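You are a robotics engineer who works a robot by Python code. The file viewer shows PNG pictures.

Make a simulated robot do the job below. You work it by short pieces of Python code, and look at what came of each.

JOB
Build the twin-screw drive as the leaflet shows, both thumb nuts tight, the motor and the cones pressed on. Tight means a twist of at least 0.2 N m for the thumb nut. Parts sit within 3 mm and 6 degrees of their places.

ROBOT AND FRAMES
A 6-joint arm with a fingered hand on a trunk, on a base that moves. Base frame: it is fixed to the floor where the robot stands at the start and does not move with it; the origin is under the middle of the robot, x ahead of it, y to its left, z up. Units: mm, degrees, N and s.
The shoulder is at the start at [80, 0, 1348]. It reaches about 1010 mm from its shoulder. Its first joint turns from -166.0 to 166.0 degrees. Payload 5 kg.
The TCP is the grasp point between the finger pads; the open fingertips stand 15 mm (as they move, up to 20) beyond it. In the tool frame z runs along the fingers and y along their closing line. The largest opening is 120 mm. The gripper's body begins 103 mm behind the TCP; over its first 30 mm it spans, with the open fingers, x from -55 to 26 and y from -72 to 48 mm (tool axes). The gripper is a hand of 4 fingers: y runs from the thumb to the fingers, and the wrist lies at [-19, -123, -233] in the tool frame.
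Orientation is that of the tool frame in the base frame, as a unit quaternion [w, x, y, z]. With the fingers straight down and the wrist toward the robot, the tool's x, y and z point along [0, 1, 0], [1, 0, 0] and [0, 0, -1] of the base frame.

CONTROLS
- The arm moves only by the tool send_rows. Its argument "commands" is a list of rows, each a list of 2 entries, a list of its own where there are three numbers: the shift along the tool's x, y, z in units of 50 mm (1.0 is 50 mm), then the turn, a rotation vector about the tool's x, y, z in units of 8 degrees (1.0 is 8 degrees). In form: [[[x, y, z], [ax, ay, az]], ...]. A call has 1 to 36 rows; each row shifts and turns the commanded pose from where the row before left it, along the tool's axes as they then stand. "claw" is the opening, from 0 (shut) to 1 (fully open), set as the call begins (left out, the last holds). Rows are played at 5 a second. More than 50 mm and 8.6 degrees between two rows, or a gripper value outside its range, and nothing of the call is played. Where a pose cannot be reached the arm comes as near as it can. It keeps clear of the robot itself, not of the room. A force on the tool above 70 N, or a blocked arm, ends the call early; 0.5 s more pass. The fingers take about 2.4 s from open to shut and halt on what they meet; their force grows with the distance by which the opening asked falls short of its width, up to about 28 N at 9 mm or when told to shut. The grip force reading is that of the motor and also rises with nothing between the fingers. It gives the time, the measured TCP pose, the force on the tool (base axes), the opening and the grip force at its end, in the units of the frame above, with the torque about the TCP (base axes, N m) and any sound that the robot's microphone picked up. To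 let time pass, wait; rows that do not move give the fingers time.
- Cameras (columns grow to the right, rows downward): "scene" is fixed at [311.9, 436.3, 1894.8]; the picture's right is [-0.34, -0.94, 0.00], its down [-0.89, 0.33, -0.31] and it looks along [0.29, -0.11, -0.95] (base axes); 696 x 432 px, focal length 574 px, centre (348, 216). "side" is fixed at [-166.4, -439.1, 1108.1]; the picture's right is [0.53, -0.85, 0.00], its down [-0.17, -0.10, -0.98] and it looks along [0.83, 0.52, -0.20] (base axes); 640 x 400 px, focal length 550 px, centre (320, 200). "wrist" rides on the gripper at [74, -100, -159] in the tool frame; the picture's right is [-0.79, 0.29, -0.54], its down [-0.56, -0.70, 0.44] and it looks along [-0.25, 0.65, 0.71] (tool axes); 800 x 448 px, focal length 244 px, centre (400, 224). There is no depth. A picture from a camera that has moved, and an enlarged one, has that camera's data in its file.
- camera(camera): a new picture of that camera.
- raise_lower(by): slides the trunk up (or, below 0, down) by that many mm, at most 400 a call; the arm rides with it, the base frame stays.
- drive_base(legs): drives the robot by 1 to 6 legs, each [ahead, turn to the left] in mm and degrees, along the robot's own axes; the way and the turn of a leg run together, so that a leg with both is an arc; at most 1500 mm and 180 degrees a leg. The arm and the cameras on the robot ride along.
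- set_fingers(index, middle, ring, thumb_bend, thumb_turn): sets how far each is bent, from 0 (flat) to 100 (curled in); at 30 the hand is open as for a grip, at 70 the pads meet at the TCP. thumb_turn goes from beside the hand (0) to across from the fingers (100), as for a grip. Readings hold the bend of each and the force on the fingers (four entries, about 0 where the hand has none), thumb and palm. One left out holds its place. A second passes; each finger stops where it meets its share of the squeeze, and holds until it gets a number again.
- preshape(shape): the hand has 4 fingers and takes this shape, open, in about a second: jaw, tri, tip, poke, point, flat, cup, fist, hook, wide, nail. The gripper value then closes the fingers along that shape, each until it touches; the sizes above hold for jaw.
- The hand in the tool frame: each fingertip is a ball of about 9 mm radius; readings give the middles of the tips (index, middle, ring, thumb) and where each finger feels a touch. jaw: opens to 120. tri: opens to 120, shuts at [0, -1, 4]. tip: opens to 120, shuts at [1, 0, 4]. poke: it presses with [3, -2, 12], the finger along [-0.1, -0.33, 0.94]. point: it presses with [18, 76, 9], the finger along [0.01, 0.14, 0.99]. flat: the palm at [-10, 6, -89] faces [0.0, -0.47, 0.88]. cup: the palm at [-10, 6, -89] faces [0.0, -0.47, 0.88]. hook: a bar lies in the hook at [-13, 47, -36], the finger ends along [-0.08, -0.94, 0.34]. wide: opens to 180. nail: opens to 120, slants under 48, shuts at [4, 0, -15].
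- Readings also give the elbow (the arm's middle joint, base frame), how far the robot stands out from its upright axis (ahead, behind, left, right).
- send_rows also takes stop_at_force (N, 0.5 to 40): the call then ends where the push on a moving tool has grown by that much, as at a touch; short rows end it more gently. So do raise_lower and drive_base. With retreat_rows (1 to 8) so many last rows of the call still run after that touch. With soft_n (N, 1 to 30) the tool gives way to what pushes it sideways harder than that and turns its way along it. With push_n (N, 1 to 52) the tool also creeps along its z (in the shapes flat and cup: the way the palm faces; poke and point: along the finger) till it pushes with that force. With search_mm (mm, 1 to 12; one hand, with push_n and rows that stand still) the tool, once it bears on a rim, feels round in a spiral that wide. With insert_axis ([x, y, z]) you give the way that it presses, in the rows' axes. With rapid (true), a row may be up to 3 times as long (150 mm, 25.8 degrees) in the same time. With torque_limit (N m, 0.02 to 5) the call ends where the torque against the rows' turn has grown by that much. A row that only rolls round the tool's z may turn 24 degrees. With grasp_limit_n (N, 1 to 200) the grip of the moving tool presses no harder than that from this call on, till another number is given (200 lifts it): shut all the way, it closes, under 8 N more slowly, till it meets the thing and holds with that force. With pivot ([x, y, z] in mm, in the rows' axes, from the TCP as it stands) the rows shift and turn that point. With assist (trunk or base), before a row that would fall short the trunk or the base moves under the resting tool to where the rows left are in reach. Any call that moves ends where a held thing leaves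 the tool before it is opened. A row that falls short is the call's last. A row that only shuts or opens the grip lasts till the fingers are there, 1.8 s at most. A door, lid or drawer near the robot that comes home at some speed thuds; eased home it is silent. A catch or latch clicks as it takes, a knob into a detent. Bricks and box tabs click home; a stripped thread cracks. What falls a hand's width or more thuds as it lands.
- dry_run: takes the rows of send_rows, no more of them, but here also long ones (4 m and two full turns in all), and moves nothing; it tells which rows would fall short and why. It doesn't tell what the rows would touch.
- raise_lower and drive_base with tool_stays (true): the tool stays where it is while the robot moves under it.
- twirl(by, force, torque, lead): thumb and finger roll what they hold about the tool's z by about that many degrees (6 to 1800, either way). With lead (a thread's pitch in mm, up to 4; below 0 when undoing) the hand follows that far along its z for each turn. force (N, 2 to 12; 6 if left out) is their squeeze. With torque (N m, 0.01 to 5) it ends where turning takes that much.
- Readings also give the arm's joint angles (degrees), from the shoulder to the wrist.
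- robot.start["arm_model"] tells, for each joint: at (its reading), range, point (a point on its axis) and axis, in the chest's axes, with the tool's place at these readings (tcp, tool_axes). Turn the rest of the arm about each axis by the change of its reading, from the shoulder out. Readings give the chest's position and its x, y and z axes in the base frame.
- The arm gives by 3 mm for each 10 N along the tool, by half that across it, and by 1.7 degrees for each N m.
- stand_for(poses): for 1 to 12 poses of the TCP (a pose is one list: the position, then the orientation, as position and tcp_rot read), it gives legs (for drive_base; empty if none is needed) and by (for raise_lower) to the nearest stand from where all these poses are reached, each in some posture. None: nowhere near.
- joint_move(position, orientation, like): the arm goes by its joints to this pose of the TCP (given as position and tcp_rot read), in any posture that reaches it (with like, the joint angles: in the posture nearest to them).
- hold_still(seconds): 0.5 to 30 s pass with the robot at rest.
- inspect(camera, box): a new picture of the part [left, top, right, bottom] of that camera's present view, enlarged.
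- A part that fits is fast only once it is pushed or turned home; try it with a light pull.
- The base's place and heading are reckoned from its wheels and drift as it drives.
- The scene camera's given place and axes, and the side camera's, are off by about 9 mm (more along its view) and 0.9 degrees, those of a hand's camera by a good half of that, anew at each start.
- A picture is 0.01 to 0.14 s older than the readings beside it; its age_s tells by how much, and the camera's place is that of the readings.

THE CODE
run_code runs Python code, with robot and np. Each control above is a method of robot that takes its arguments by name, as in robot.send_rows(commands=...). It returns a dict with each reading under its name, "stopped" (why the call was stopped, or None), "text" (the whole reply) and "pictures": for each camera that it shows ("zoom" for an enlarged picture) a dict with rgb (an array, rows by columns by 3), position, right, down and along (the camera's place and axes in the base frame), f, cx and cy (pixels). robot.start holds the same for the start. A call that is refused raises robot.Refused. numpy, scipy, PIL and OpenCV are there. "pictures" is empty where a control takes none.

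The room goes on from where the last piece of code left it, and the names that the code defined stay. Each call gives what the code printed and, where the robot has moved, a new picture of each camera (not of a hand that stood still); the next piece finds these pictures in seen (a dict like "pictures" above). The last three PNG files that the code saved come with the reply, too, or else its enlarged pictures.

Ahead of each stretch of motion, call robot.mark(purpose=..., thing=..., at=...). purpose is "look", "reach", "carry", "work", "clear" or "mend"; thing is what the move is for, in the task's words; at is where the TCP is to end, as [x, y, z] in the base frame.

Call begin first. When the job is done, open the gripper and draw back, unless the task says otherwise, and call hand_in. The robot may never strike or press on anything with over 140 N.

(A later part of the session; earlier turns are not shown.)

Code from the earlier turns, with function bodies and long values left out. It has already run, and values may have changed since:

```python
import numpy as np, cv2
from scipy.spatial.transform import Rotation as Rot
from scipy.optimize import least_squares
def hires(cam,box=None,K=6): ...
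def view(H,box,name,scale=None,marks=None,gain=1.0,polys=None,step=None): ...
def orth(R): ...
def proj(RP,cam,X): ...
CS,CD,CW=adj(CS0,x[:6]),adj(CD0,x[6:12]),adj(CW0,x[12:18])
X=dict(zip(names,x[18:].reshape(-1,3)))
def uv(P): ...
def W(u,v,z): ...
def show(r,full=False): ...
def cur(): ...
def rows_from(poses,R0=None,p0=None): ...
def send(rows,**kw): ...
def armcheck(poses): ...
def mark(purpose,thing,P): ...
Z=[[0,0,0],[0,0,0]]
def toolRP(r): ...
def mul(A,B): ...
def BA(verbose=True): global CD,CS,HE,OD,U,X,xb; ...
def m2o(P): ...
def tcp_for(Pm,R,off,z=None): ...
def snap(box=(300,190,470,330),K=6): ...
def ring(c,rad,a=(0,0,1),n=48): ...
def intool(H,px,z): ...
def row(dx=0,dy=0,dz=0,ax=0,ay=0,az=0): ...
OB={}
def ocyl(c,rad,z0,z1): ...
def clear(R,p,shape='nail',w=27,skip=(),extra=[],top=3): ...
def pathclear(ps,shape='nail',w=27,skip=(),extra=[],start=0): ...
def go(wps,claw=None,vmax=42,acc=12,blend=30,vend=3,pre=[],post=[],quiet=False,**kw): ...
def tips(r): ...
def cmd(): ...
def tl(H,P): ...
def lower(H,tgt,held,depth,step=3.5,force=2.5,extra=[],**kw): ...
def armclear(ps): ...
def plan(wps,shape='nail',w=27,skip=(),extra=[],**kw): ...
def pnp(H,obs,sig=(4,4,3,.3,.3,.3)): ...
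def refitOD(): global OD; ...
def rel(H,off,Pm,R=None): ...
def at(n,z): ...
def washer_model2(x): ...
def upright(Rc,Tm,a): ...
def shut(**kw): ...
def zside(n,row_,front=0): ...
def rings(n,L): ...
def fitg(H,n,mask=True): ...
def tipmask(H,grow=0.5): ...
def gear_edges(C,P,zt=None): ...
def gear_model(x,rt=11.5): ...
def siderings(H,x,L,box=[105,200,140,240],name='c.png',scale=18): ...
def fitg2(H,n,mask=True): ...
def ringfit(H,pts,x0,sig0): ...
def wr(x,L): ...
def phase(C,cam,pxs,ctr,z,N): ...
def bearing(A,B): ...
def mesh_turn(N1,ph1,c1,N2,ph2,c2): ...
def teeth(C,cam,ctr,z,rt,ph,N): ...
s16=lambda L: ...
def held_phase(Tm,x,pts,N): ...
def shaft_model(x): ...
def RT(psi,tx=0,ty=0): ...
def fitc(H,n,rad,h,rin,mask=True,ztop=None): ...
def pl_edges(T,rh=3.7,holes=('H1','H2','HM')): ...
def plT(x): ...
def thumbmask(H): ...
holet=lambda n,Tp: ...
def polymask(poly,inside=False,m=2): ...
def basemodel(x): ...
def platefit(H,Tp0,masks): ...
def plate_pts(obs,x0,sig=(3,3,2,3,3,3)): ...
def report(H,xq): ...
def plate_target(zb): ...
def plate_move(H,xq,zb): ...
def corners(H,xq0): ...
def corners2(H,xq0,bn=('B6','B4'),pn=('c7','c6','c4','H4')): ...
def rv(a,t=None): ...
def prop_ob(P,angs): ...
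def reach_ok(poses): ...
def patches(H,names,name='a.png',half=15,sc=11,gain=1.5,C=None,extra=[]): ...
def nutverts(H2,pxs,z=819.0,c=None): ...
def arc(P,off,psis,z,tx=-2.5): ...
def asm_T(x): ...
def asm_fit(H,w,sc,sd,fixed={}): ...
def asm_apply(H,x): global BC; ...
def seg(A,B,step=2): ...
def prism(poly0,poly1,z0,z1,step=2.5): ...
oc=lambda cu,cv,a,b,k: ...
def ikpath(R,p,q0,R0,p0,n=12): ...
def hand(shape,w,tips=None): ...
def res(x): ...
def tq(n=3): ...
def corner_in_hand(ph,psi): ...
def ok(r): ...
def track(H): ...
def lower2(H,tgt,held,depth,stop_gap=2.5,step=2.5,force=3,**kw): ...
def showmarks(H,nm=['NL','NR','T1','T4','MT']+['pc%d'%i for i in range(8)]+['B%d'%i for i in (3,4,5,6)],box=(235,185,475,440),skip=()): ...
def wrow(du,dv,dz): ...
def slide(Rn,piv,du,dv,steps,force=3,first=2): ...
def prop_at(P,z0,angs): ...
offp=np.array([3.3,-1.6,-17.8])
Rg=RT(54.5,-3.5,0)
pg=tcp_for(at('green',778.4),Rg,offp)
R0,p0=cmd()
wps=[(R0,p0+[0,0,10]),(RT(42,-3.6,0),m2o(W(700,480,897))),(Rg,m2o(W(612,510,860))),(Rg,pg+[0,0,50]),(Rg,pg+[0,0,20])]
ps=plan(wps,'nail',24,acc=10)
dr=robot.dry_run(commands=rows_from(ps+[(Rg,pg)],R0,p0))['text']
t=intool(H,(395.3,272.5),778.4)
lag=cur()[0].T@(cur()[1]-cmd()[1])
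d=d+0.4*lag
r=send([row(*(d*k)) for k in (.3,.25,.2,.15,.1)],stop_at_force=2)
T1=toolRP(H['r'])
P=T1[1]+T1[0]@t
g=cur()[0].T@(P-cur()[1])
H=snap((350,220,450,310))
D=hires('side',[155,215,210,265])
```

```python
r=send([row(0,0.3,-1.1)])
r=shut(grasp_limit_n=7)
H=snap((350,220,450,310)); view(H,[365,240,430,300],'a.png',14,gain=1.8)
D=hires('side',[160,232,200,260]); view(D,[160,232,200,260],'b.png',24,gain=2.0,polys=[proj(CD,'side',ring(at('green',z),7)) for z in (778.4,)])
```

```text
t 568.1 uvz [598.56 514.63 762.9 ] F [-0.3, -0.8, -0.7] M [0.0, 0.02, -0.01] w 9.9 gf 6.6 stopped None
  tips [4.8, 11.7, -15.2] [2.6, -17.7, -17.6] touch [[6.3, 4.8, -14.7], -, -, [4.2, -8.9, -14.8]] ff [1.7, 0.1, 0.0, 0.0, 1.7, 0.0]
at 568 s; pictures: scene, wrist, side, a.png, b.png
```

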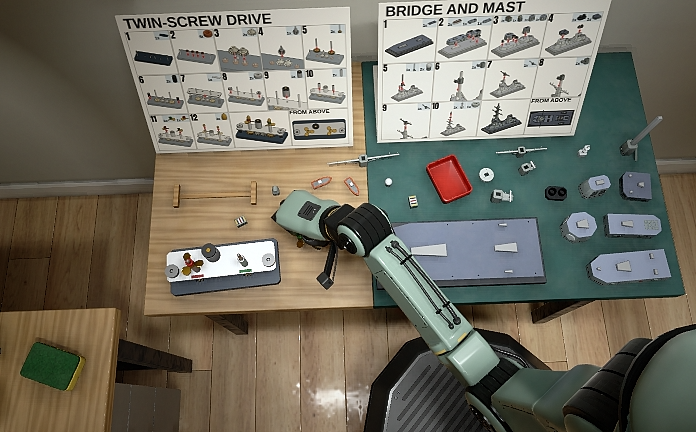

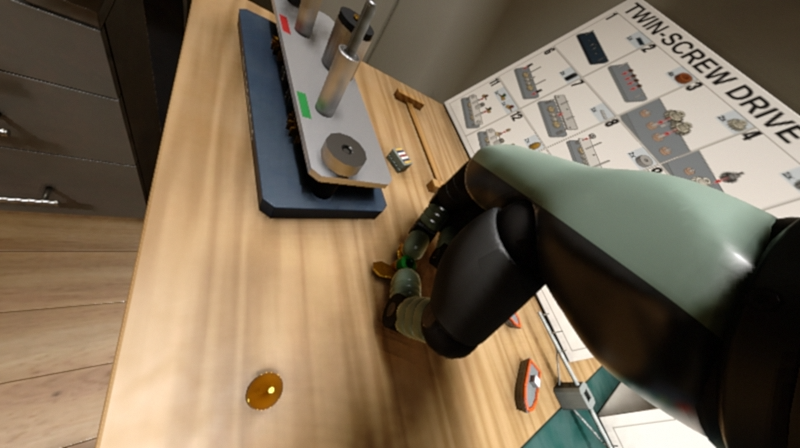

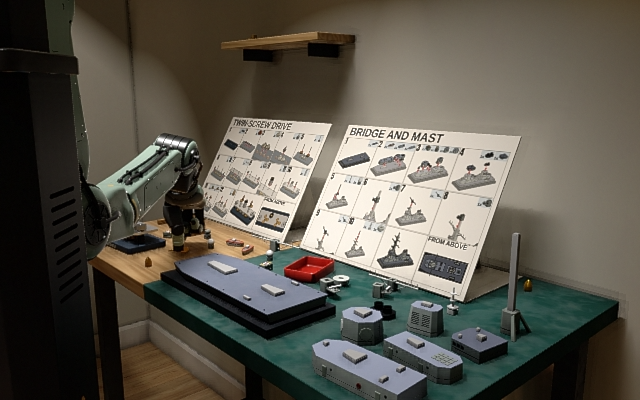

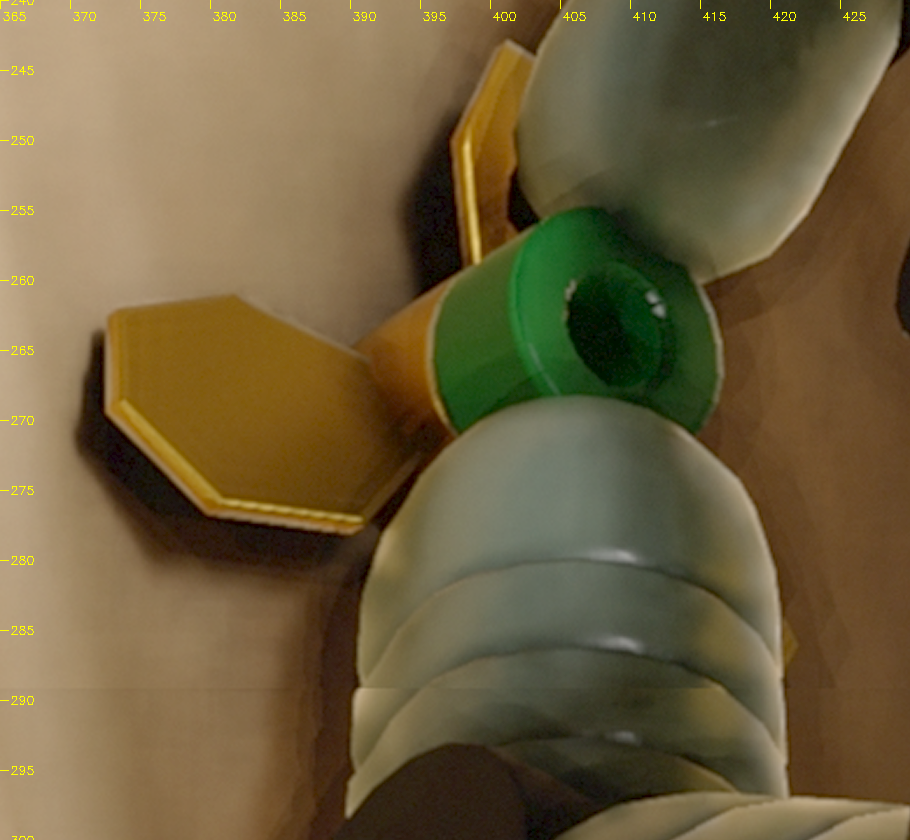

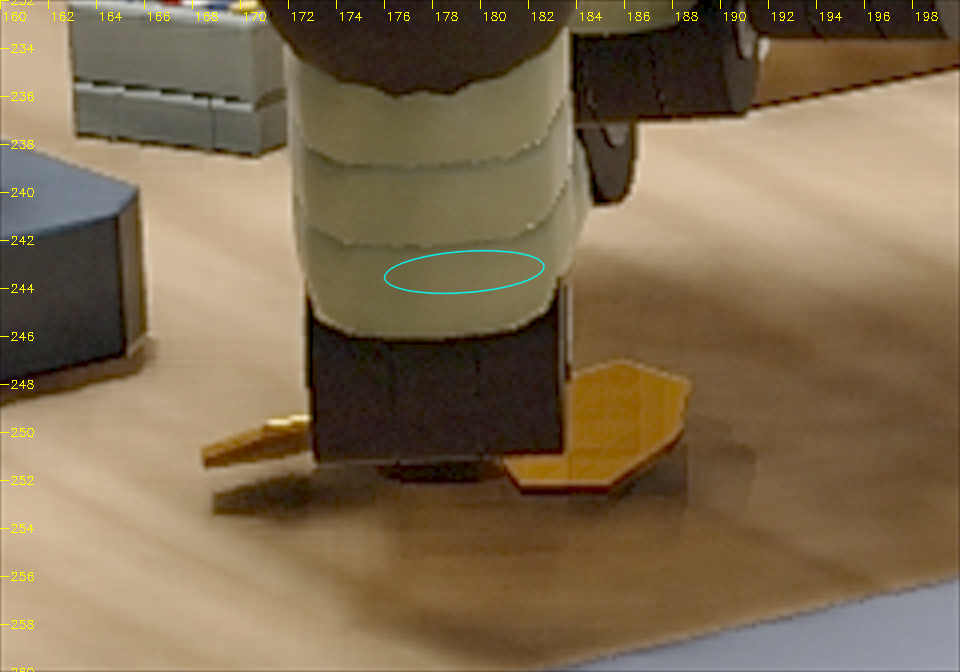

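```python
r=send([Z,Z],claw=0,grasp_limit_n=7); show(r); tips(r)
H=snap((350,220,450,310)); view(H,[365,240,430,300],'a.png',14,gain=1.8)
```

```text
t 569.0 uvz [598.56 514.63 763.  ] F [0.0, 0.6, -0.4] M [-0.02, 0.0, 0.02] w 7.5 gf 6.7 stopped None
  tips [5.3, 10.8, -15.5] [3.4, -17.4, -17.6] touch [[6.5, 3.8, -14.5], -, -, [4.1, -8.9, -15.9]] ff [5.8, 0.1, 0.1, 0.0, 6.3, 0.0]
at 569 s; pictures: scene, wrist, side, a.png
```

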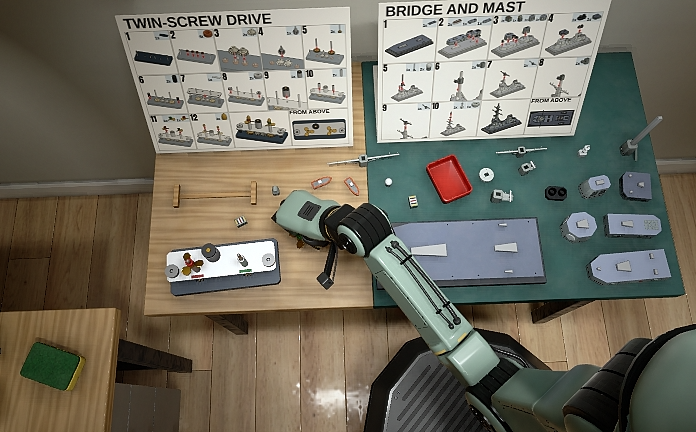

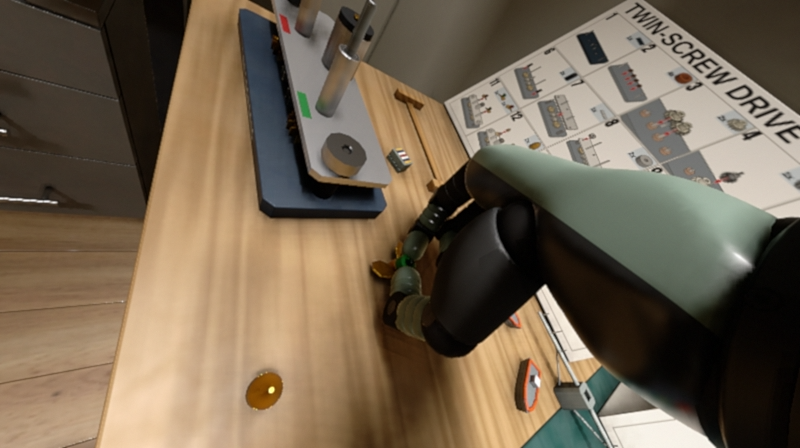

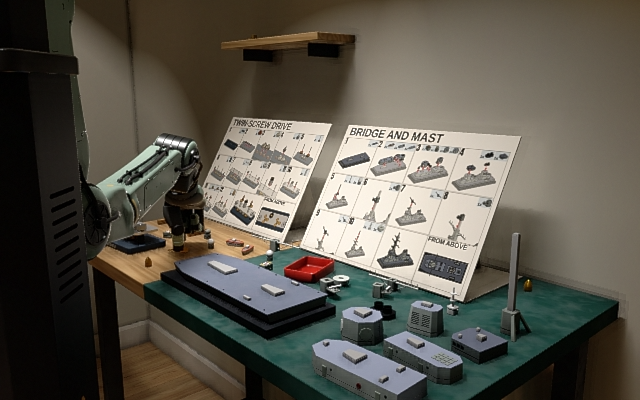

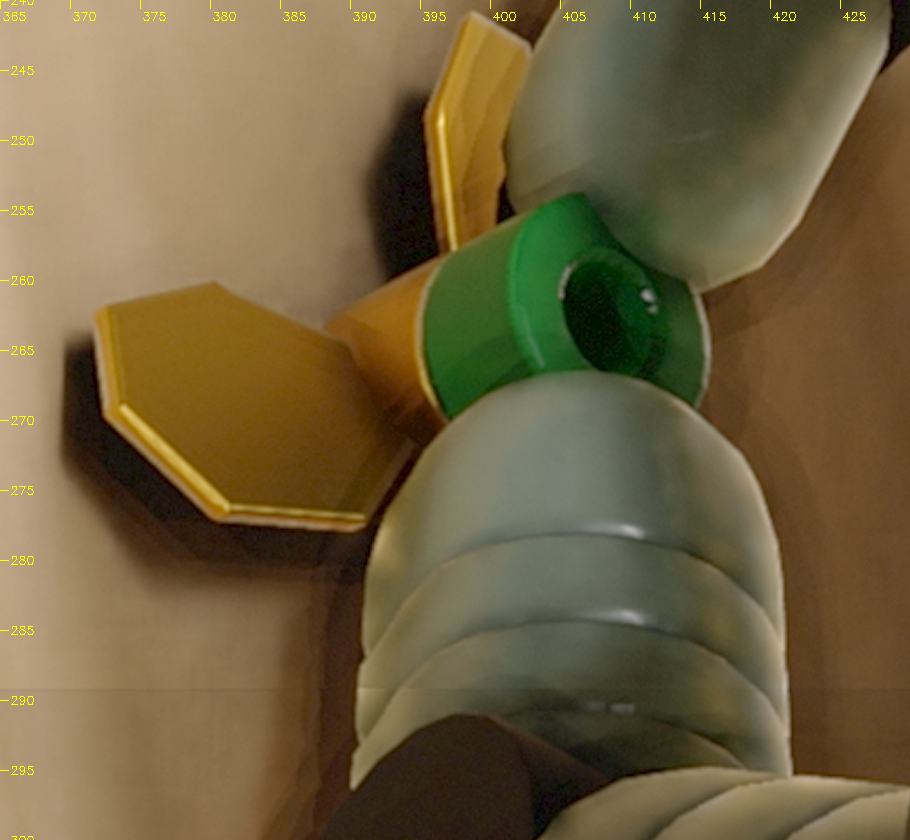

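```python
OB.pop('green',None)
R0,p0=cmd(); Rg2=RT(35.2,-1.5,0); dns=Rg2.T@np.array([0,0,-1.]); botp=np.array([5.5,-1.5,-17.5])+dns*17.7
ex=[(botp-dns*12,botp-dns*7,7)]+[(botp-dns*5+15*np.array([np.cos(k),np.sin(k),0]),botp-dns*5.1+15*np.array([np.cos(k),np.sin(k),0]),9) for k in np.radians([90,210,330])]
ph=tcp_for(at('T4',882.5),Rg2,botp)
wps=[(R0,p0+[0,0,55]),(RT(48,-3,0),m2o(W(620,500,885))),(Rg2,m2o(W(670,468,908))),(Rg2,ph+[0,0,18]),(Rg2,ph)]
ps=plan(wps,'nail',10,extra=ex,vmax=36,acc=8); print(uv(ph))
dr=robot.dry_run(commands=rows_from(ps+[(Rg2,ph-[0,0,35])],R0,p0))['text']; print(dr[:200])
if dr.startswith('every row'):
    mark('carry','green propeller',ph-[0,0,34])
    r=go(wps,vmax=36,acc=8); tips(r)
    H=snap((200,130,460,400)); H['cmd']=cmd()
    showmarks(H,box=(205,135,455,395))
    view(H,[360,235,440,305],'b.png',12,gain=2.0,marks=[H['pp']['T4']])
    D=hires('side',[110,173,148,210]); view(D,[110,173,148,210],'c.png',22,gain=2.0,polys=[proj(CD,'side',ring(X['T4'],3))])
```

```text
plan 12 {'margin': np.float64(23.3), 'elbow_z': 942, 'err': np.float64(0.0), 'q': array([-14.,  10., 113., -16., -88.,  21.])} 
  [(6.5, 'shB', 19, [698.0, 449.0, 883.0]), (24.5, 'radome2', 9, [599.0, 514.0, 770.0]), (29.3, 'base', 20, [599.0, 514.0, 770.0]), (30.9, 'slB', 21, [698.0, 449.0, 883.0])] 
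  arm (200.8, 'shB', [599.0, 514.0, 770.0])
[698.22 449.12 882.75]
every row is in reach
fingertips at the last pose, as now bent (base frame): [[646.0, 540.0, 863.0], [634.0, 519.0, 916.0], [639.0, 498.0, 924.0], [620.0, 529.0, 865.0]]
t 571.8 uvz [697.66 449.96 884.  ] F [-0.2, 0.6, -1.3] M [-0.05, 0.0, -0.01] w 7.4 gf 7.0 stopped None
  rows 12 err [ 0.63 -0.77  1.25] [-0.17  0.08  0.01] {'margin': np.float64(23.3), 'elbow_z': 942, 'err': np.float64(0.0), 'q': array([-14.,  10., 113., -16., -88.,  21.])}
  tips [5.8, 10.7, -14.8] [3.4, -17.4, -17.6] touch [[6.2, 4.0, -15.1], -, -, [3.8, -9.5, -16.0]] ff [5.8, 0.1, 0.1, 0.0, 6.1, 0.0]
{'NL': [292.1, 175.6], 'NR': [385.4, 330.5], 'T1': [333.9, 180.3], 'T4': [390.6, 271.1], 'MT': [359.8, 217.8], 'pc0': [318.3, 171.2], 'pc1': [407.4, 315.2], 'pc2': [407.1, 321.8], 'pc3': [376.2, 351.8], 'pc4': [369.7, 350.7], 'pc5': [269.6, 180.3], 'pc6': [272.1, 175.5], 'pc7': [312.5, 168.5], 'B3': [349.5, 369.9], 'B4': [341.9, 369.0], 'B5': [245.6, 199.0], 'B6': [248.5, 192.8]}
at 572 s; pictures: scene, wrist, side, a.png, b.png, c.png
```

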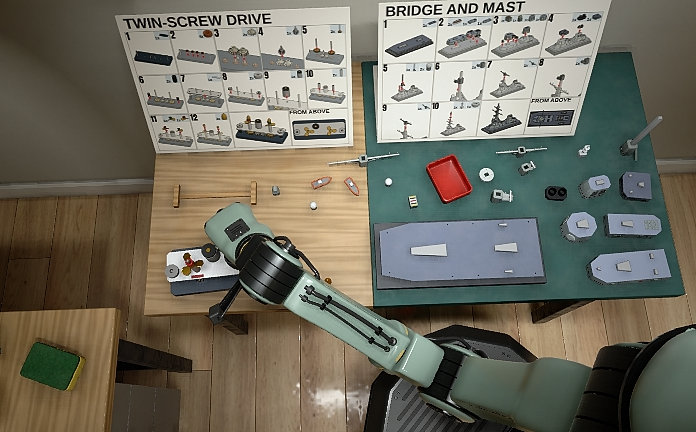

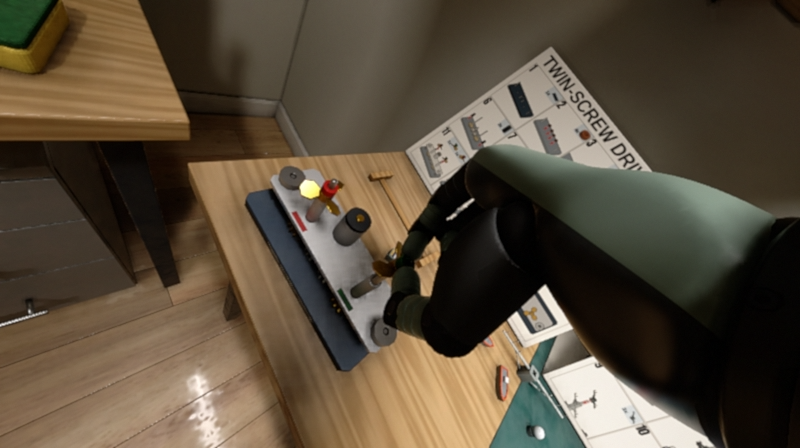

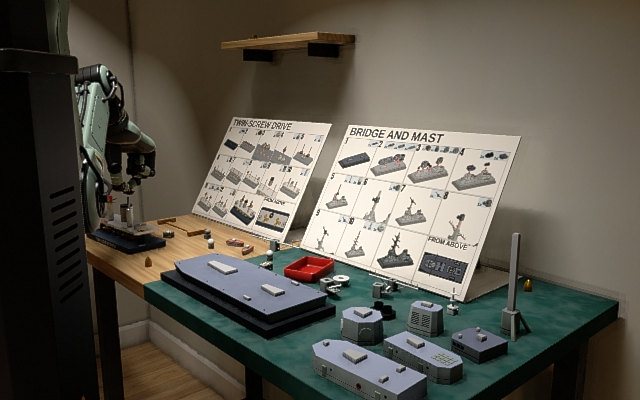

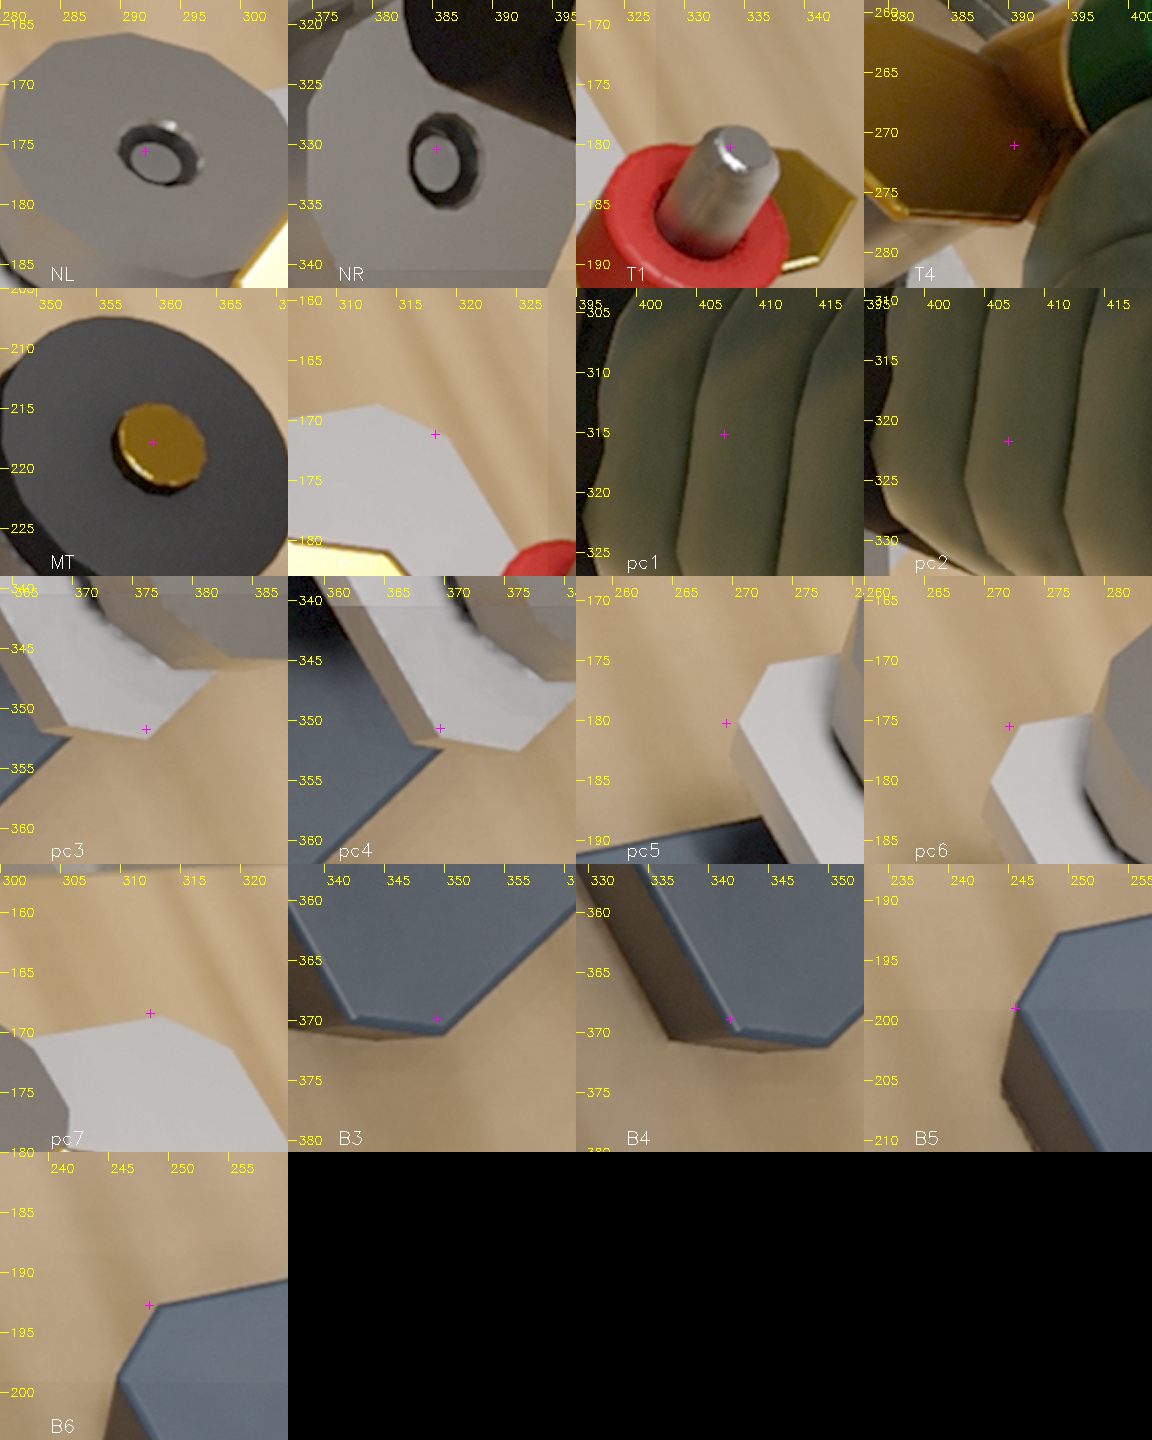

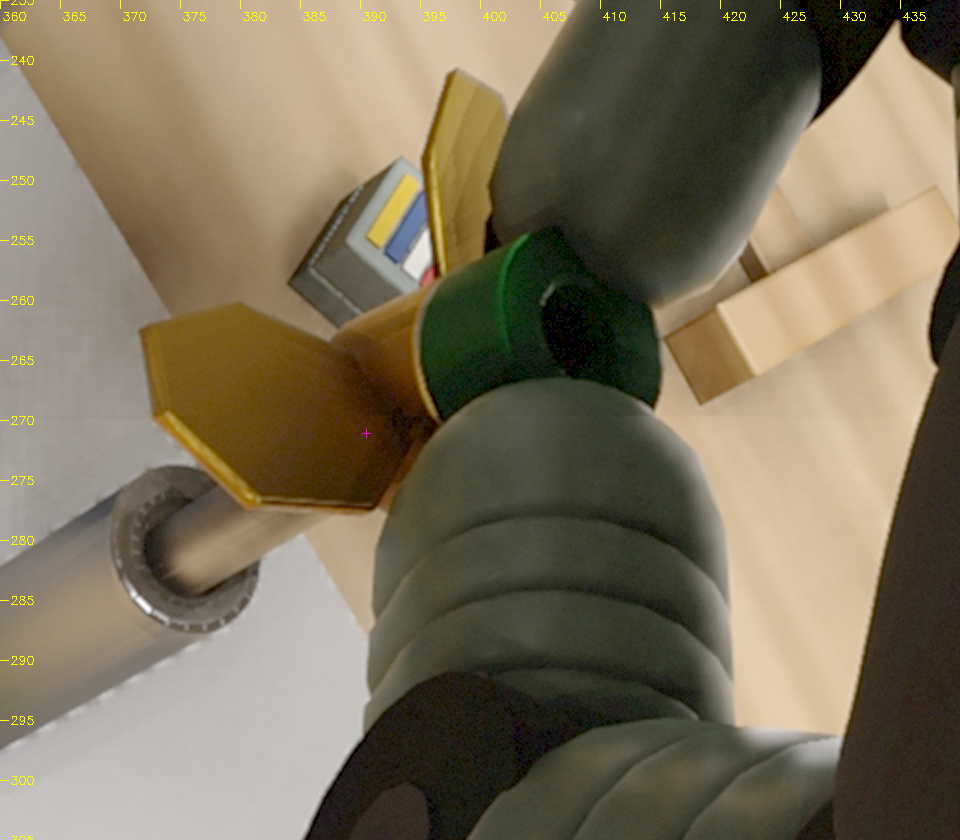

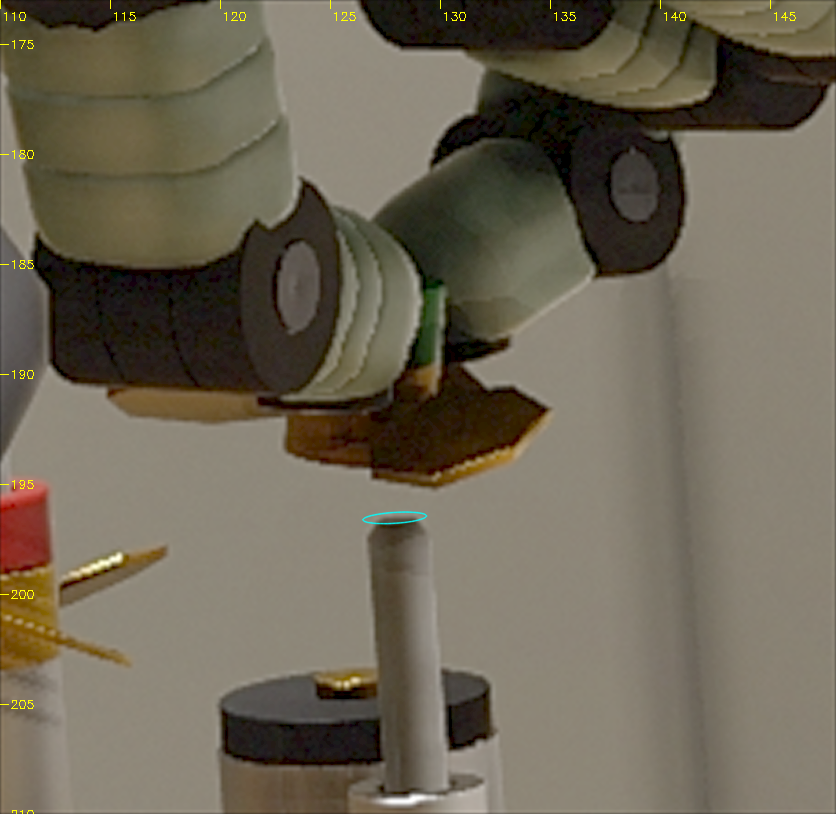

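```python
pnp(H,{'T1':(335.1,180.5),'pc0':(319.3,171.4),'pc7':(313.4,168.6),'pc3':(376.25,352.6),'pc4':(369.75,351.4),'pc5':(270.6,180.1),'pc6':(273.0,175.4),'B3':(350.0,371.2),'B5':(245.8,198.8),'B6':(249.2,192.8),'S4':(375.5,280.7)})
so=np.array([0.17,0.18])
def bpt(k,r_,s,sg=1):
    an=np.radians([36,156,-84][k]); lat=s*np.cos(np.radians(25)); z=5.7-sg*s*np.sin(np.radians(25))
    return np.array([r_*np.cos(an)-lat*np.sin(an),r_*np.sin(an)+lat*np.cos(an),z])
def pw(x,q):   # prop point -> map ; x: u,v,z of hub bottom, tilt u, tilt v, spin
    c,s_=np.cos(np.radians(x[5])),np.sin(np.radians(x[5])); q=np.atleast_2d(q); q=np.c_[c*q[:,0]-s_*q[:,1],s_*q[:,0]+c*q[:,1],q[:,2]]
    q=q@Rot.from_rotvec(np.radians([-x[4],x[3],0])).as_matrix().T+x[:3]
    return np.array([W(*p) for p in q])
ow=[(bpt(2,12.8,8.6),(380,260.3)),(bpt(2,20.8,7),(371.7,262.5)),(bpt(2,24,0),(373.3,269.4)),(bpt(2,20.8,-7),(381.3,276.7)),(bpt(2,12.8,-8.6),(391,277.2)),(bpt(0,24,0),(398.2,240.8)),(bpt(0,20.8,-7),(395.6,248.3)),(np.array([0,0,17.8]),(408.2,262.6))]
os_=[(bpt(1,20.8,-7),(135,191.6)),(bpt(1,12.8,-8.6),(133.3,190.5)),(bpt(1,24,0),(133.3,193.4)),(bpt(1,20.8,7),(129.8,194.8)),(bpt(1,12.8,8.6),(126.9,194.4))]
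def res(x):
    r1=(proj(H['C2'],'wrist',pw(x,np.array([o[0] for o in ow])))-np.array([o[1] for o in ow]))/0.4
    r2=(proj(CD,'side',pw(x,np.array([o[0] for o in os_])))+so-np.array([o[1] for o in os_]))/0.2
    b=proj(CD,'side',pw(x,np.array([[0,0,0],[0,0,17.8]])))+so
    r3=[(b[0,0]-3.3-122.95)/0.12,(b[1,0]+3.3-130.2)/0.12]
    return np.r_[r1.ravel(),r2.ravel(),r3]
s=least_squares(res,[705,442,882,0,0,19],loss='soft_l1'); xg=s.x; print(xg,np.sqrt(np.diag(np.linalg.inv(s.jac.T@s.jac))),s.fun.round(1),'pin',uv(X['T4']))
pol=lambda k:np.array([bpt(k,*q) for q in [(6,3),(12.8,8.6),(20.8,7),(24,0),(20.8,-7),(12.8,-8.6),(6,-3)]])
rg=lambda z:np.array([[7*np.cos(t_),7*np.sin(t_),z] for t_ in np.linspace(0,2*np.pi,40)])
shapes=[pol(0),pol(1),pol(2),rg(0),rg(10),rg(17.8)]
view(H,[360,235,440,305],'b.png',12,gain=2.0,polys=[proj(H['C2'],'wrist',pw(xg,q)) for q in shapes])
view(D,[110,173,148,210],'c.png',22,gain=2.0,polys=[proj(CD,'side',pw(xg,q))+so for q in shapes])
```

```text
pnp [ 0.07  0.68 -0.69 -0.06 -0.24  0.28] [-0.  -0.2 -0.2 -0.  -0.   0.1  0.3  0.1  0.2  0.1 -0.2  0.1 -0.1  0.1 -0.5 -0.3  0.5  0.1 -0.1 -0.1  0.1  0.3]
[705.88 438.6  881.8   -2.35   8.75   9.05] [0.35 0.24 0.3  1.01 0.87 0.84] [ -2.3   0.4   0.8  -0.1  -0.1   0.7   0.5  -0.2  -0.4   0.1   3.8   6.    1.2 -17.7  -1.9  -1.4   0.2   0.9  -0.3   1.6   0.7   0.2   0.6  -1.1   0.3  -0.8
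  -1.1  -0.2] pin [705.25 442.36 875.4 ]
at 572 s; pictures: b.png, c.png
```

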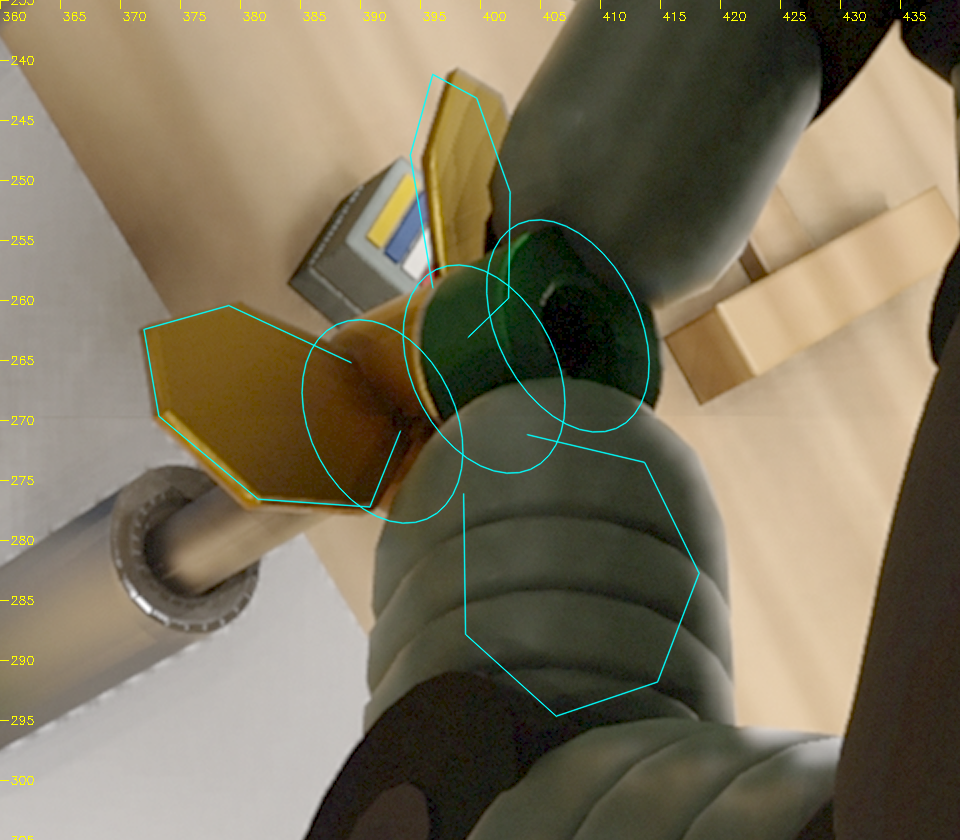

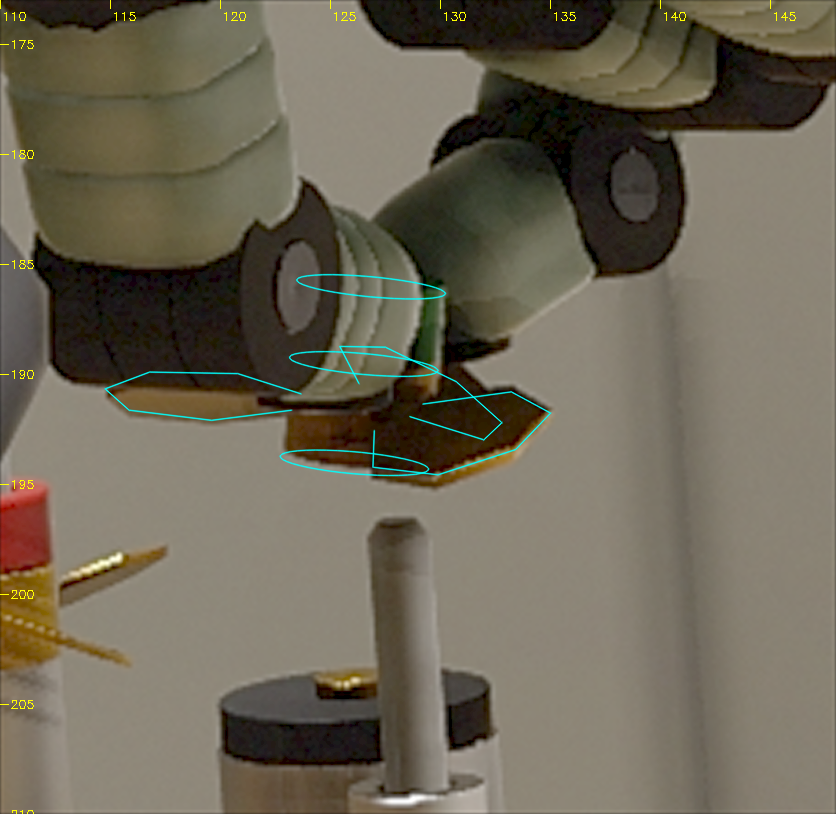

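```python
ow=[(bpt(2,12.8,8.6),(380,260.3)),(bpt(2,20.8,7),(371.7,262.5)),(bpt(2,24,0),(373.3,269.4)),(bpt(2,20.8,-7),(381.3,276.7)),(bpt(2,12.8,-8.6),(391,277.2)),(bpt(0,20.8,-7),(398.2,240.9)),(bpt(0,12.8,-8.6),(395.7,248.3)),(bpt(0,24,0),(401.6,242.9)),(np.array([0,0,17.8]),(408.2,262.6)),(np.array([0,0,17.8]),(408.2,262.6))]
s=least_squares(res,xg,loss='soft_l1'); xg=s.x; print(xg,np.sqrt(np.diag(np.linalg.inv(s.jac.T@s.jac))),s.fun.round(1),'pin',uv(X['T4']))
view(H,[360,235,440,305],'b.png',12,gain=2.0,polys=[proj(H['C2'],'wrist',pw(xg,q)) for q in shapes])
view(D,[110,173,148,210],'c.png',22,gain=2.0,polys=[proj(CD,'side',pw(xg,q))+so for q in shapes])
B,Tp=pw(xg,np.array([[0,0,0],[0,0,17.8]])); bt=tl(H,B); a=(tl(H,Tp)-bt)/17.8; print(bt,tl(H,Tp),np.degrees(np.arctan2(a[:2],-a[2])))
```

```text
[705.69 438.95 882.35  -4.05   6.71  10.31] [0.16 0.17 0.19 0.58 0.53 0.4 ] [-0.3 -0.5  2.1 -1.2  0.1  0.2  0.   0.  -0.6  0.8 -0.8  0.4 -0.2 -1.   0.2  0.2 -0.1  0.4 -0.1  0.4 -0.   0.2 -0.1  0.3  0.3  0.1  0.2 -0.8  0.2 -0.8  0.3
 -0.3] pin [705.25 442.36 875.4 ]
[ 8.4 -4.2  0.4] [  6.07  -2.76 -17.19] [-7.56  4.71]
at 572 s; pictures: b.png, c.png
```

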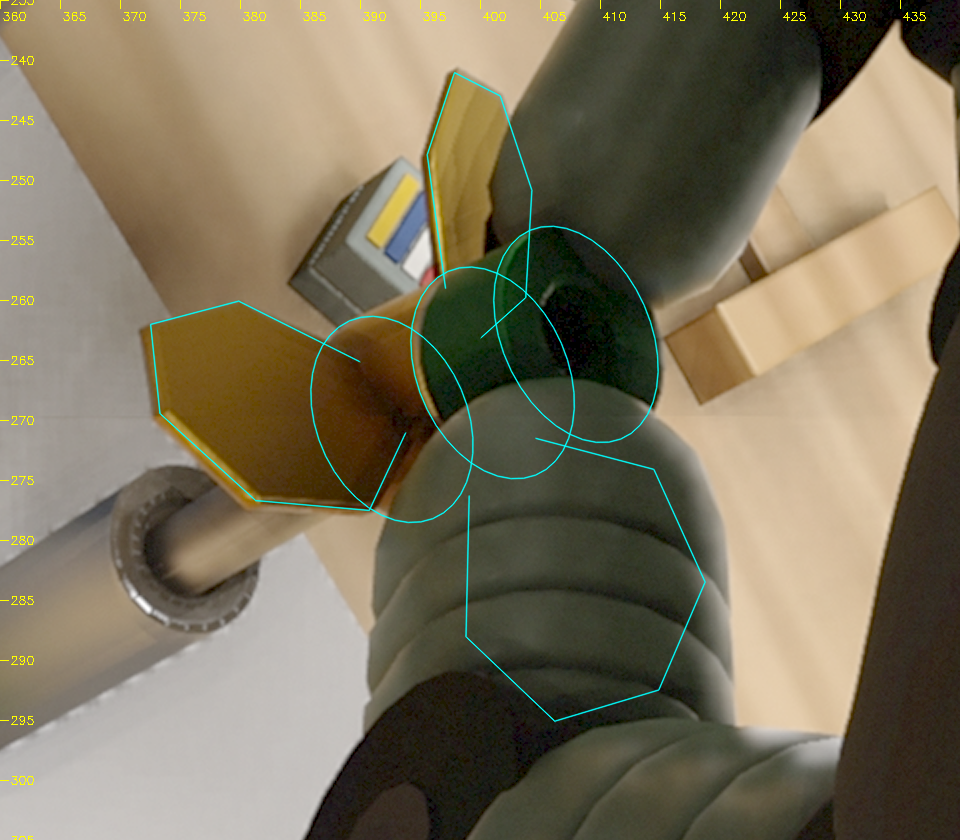

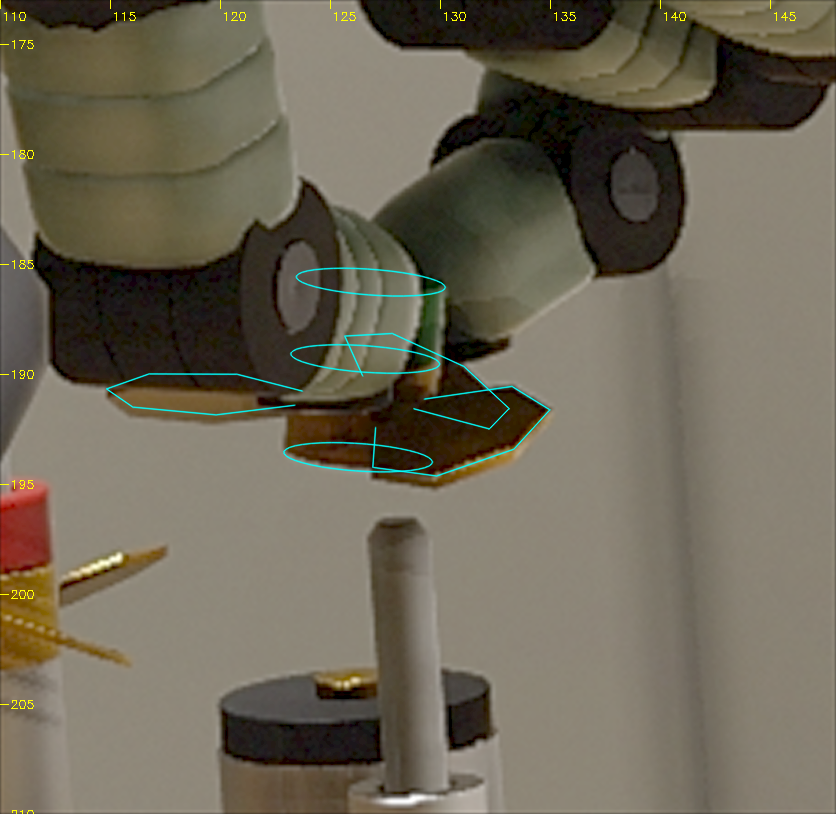

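```python
Rn=Rot.from_euler('z',-8.7,degrees=True).as_matrix()@upright(H['cmd'][0],H['Tm'],a)
pn=rel(H,bt,X['T4']+[0,0,4.0],Rn)+0.3*(cur()[1]-cmd()[1])
R0,p0=cmd(); c0=p0+R0@bt; c1=pn+Rn@bt; ps=[]
for k in (0.3,0.7,1.0):
    Rk=orth(R0*(1-k)+Rn*k); ps.append((Rk,c0*(1-k)+c1*k-Rk@bt))
print(armcheck(ps),clear(Rn,pn-[0,0,31],'nail',24,skip=('shB',)))
r=send(rows_from(ps,R0,p0),stop_at_force=2.5); show(r); tips(r)
T=track(H); print('bottom',uv(T[1]+T[0]@bt),'top',uv(T[1]+T[0]@(bt+a*17.8)),'pin',uv(X['T4']))
xi=np.r_[uv(X['T4'])+[0,0,4],0,0,19.05]
D=hires('side',[110,173,148,210]); view(D,[110,173,148,210],'c.png',22,gain=2.0,polys=[proj(CD,'side',pw(xi,q))+so for q in shapes])
H2=snap((300,160,440,360)); view(H2,[360,235,440,305],'b.png',12,gain=2.2,polys=[proj(mul(T,HE),'wrist',pw(xi,q)) for q in shapes]+[proj(mul(T,HE),'wrist',ring(X['S4'],6.4))])
```

```text
{'margin': np.float64(24.1), 'elbow_z': 956, 'err': np.float64(0.0), 'q': array([-20.,  12., 110., -30., -91.,  29.])} [(10.1, 'slB', 0), (33.2, 'motor', 3), (41.2, 'nutA', 0)]
t 572.9 uvz [696.79 451.17 882.3 ] F [0.4, 0.5, 0.4] M [0.01, 0.0, 0.01] w 7.4 gf 7.0 stopped None
  tips [5.8, 10.7, -14.8] [3.4, -17.4, -17.6] touch [[6.3, 3.8, -15.8], -, -, [4.7, -9.9, -15.8]] ff [5.7, 0.0, 0.0, 0.1, 6.1, 0.0]
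bottom [705.92 441.07 879.4 ] top [705.82 441.02 897.2 ] pin [705.25 442.36 875.4 ]
at 573 s; pictures: scene, wrist, side, c.png, b.png
```

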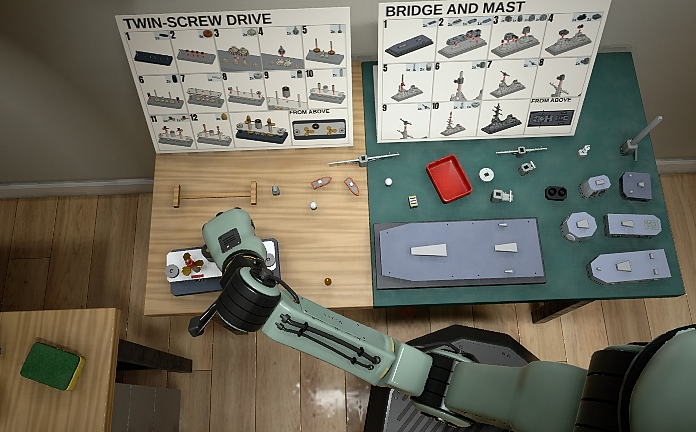

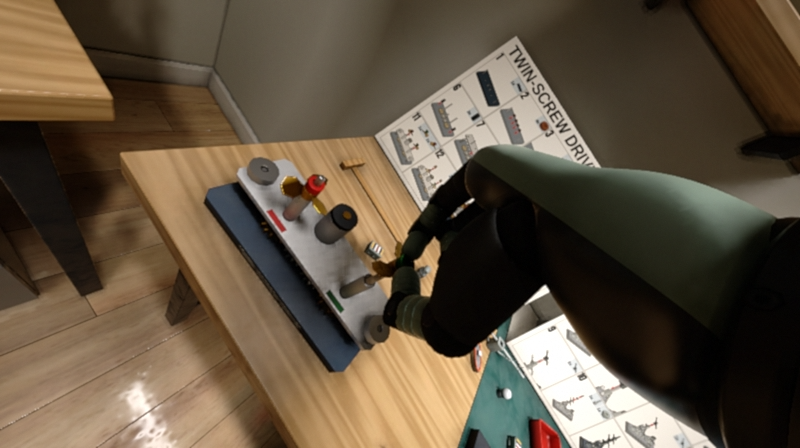

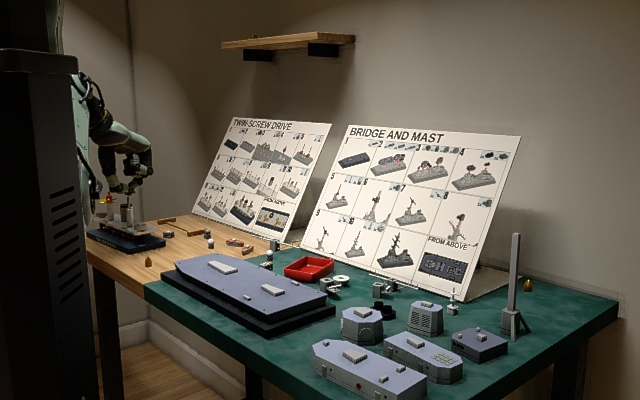

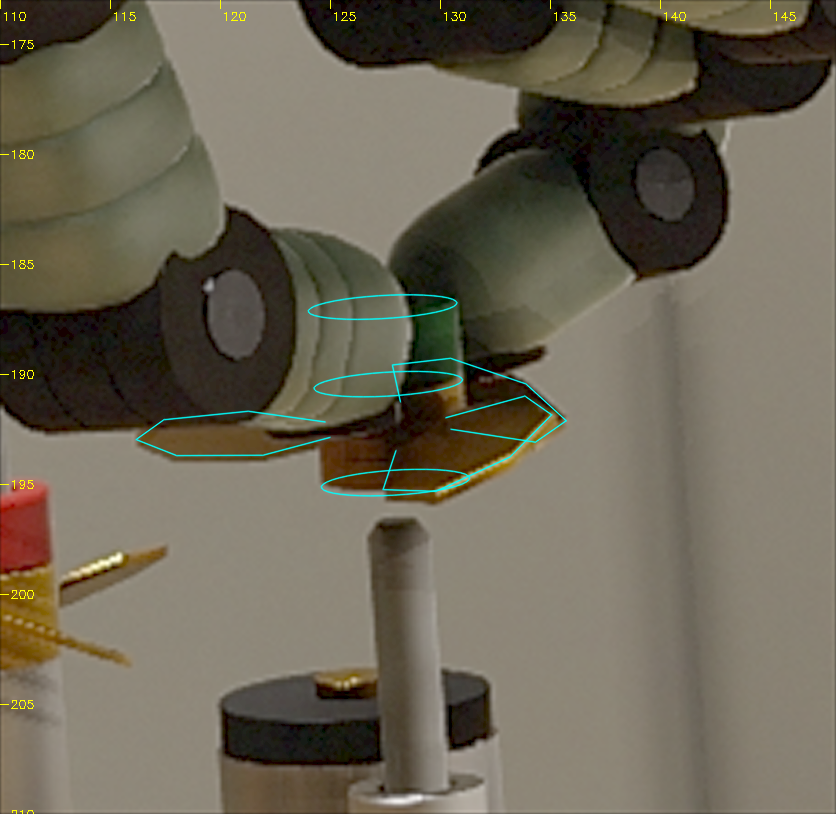

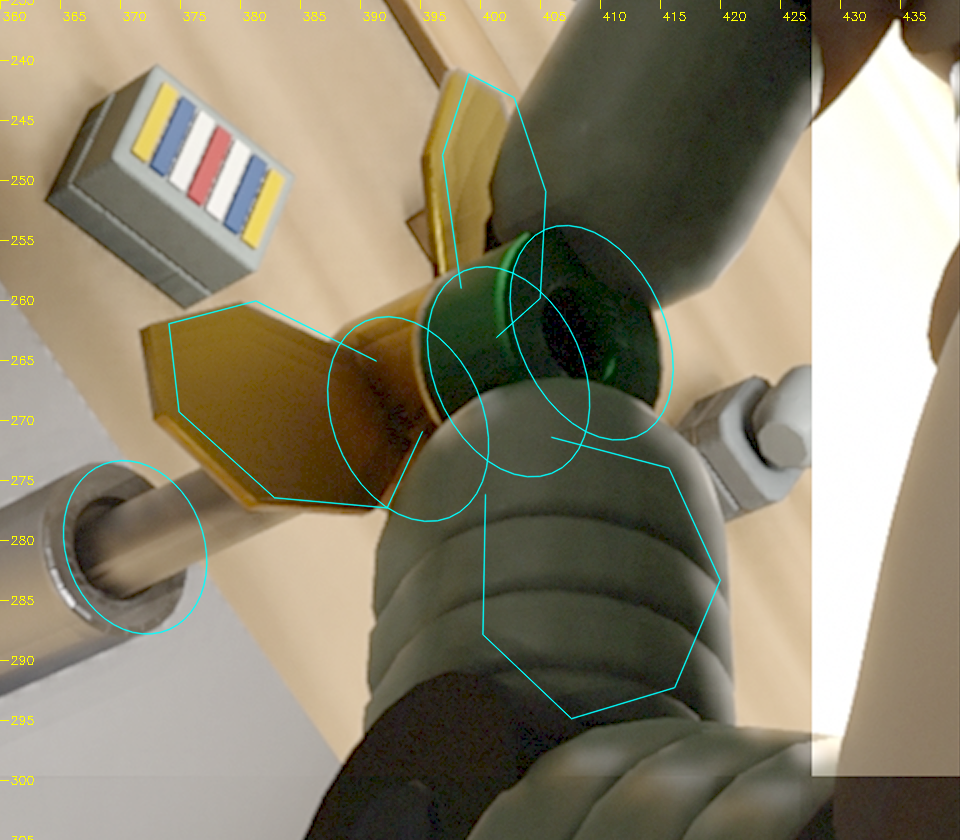

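```python
r=slide(cmd()[0],bt,0,0,[2.5,2.5,3,5,5,5,3,2.5,2.5])
xi=np.r_[uv(X['S4']),0,0,19.05]
D=hires('side',[105,180,150,217]); view(D,[105,180,150,217],'c.png',22,gain=2.0,polys=[proj(CD,'side',pw(xi,q))+so for q in shapes[1:4]])
H2=snap((360,235,440,305)); view(H2,[360,235,440,305],'b.png',12,gain=2.2)
```

```text
t 575.2 uvz [697.12 452.22 848.6 ] F [-0.3, -0.2, 1.7] M [0.03, 0.01, 0.01] w 6.5 gf 6.5 stopped None
  tips [4.2, 11.9, -14.4] [4.5, -16.0, -17.2] touch [[5.6, 5.0, -15.1], -, -, [4.8, -8.4, -16.5]] ff [5.9, 0.1, 0.1, 0.1, 6.5, 0.0]
  went [  0.3   1.  -33.7]
at 575 s; pictures: scene, wrist, side, c.png, b.png
```

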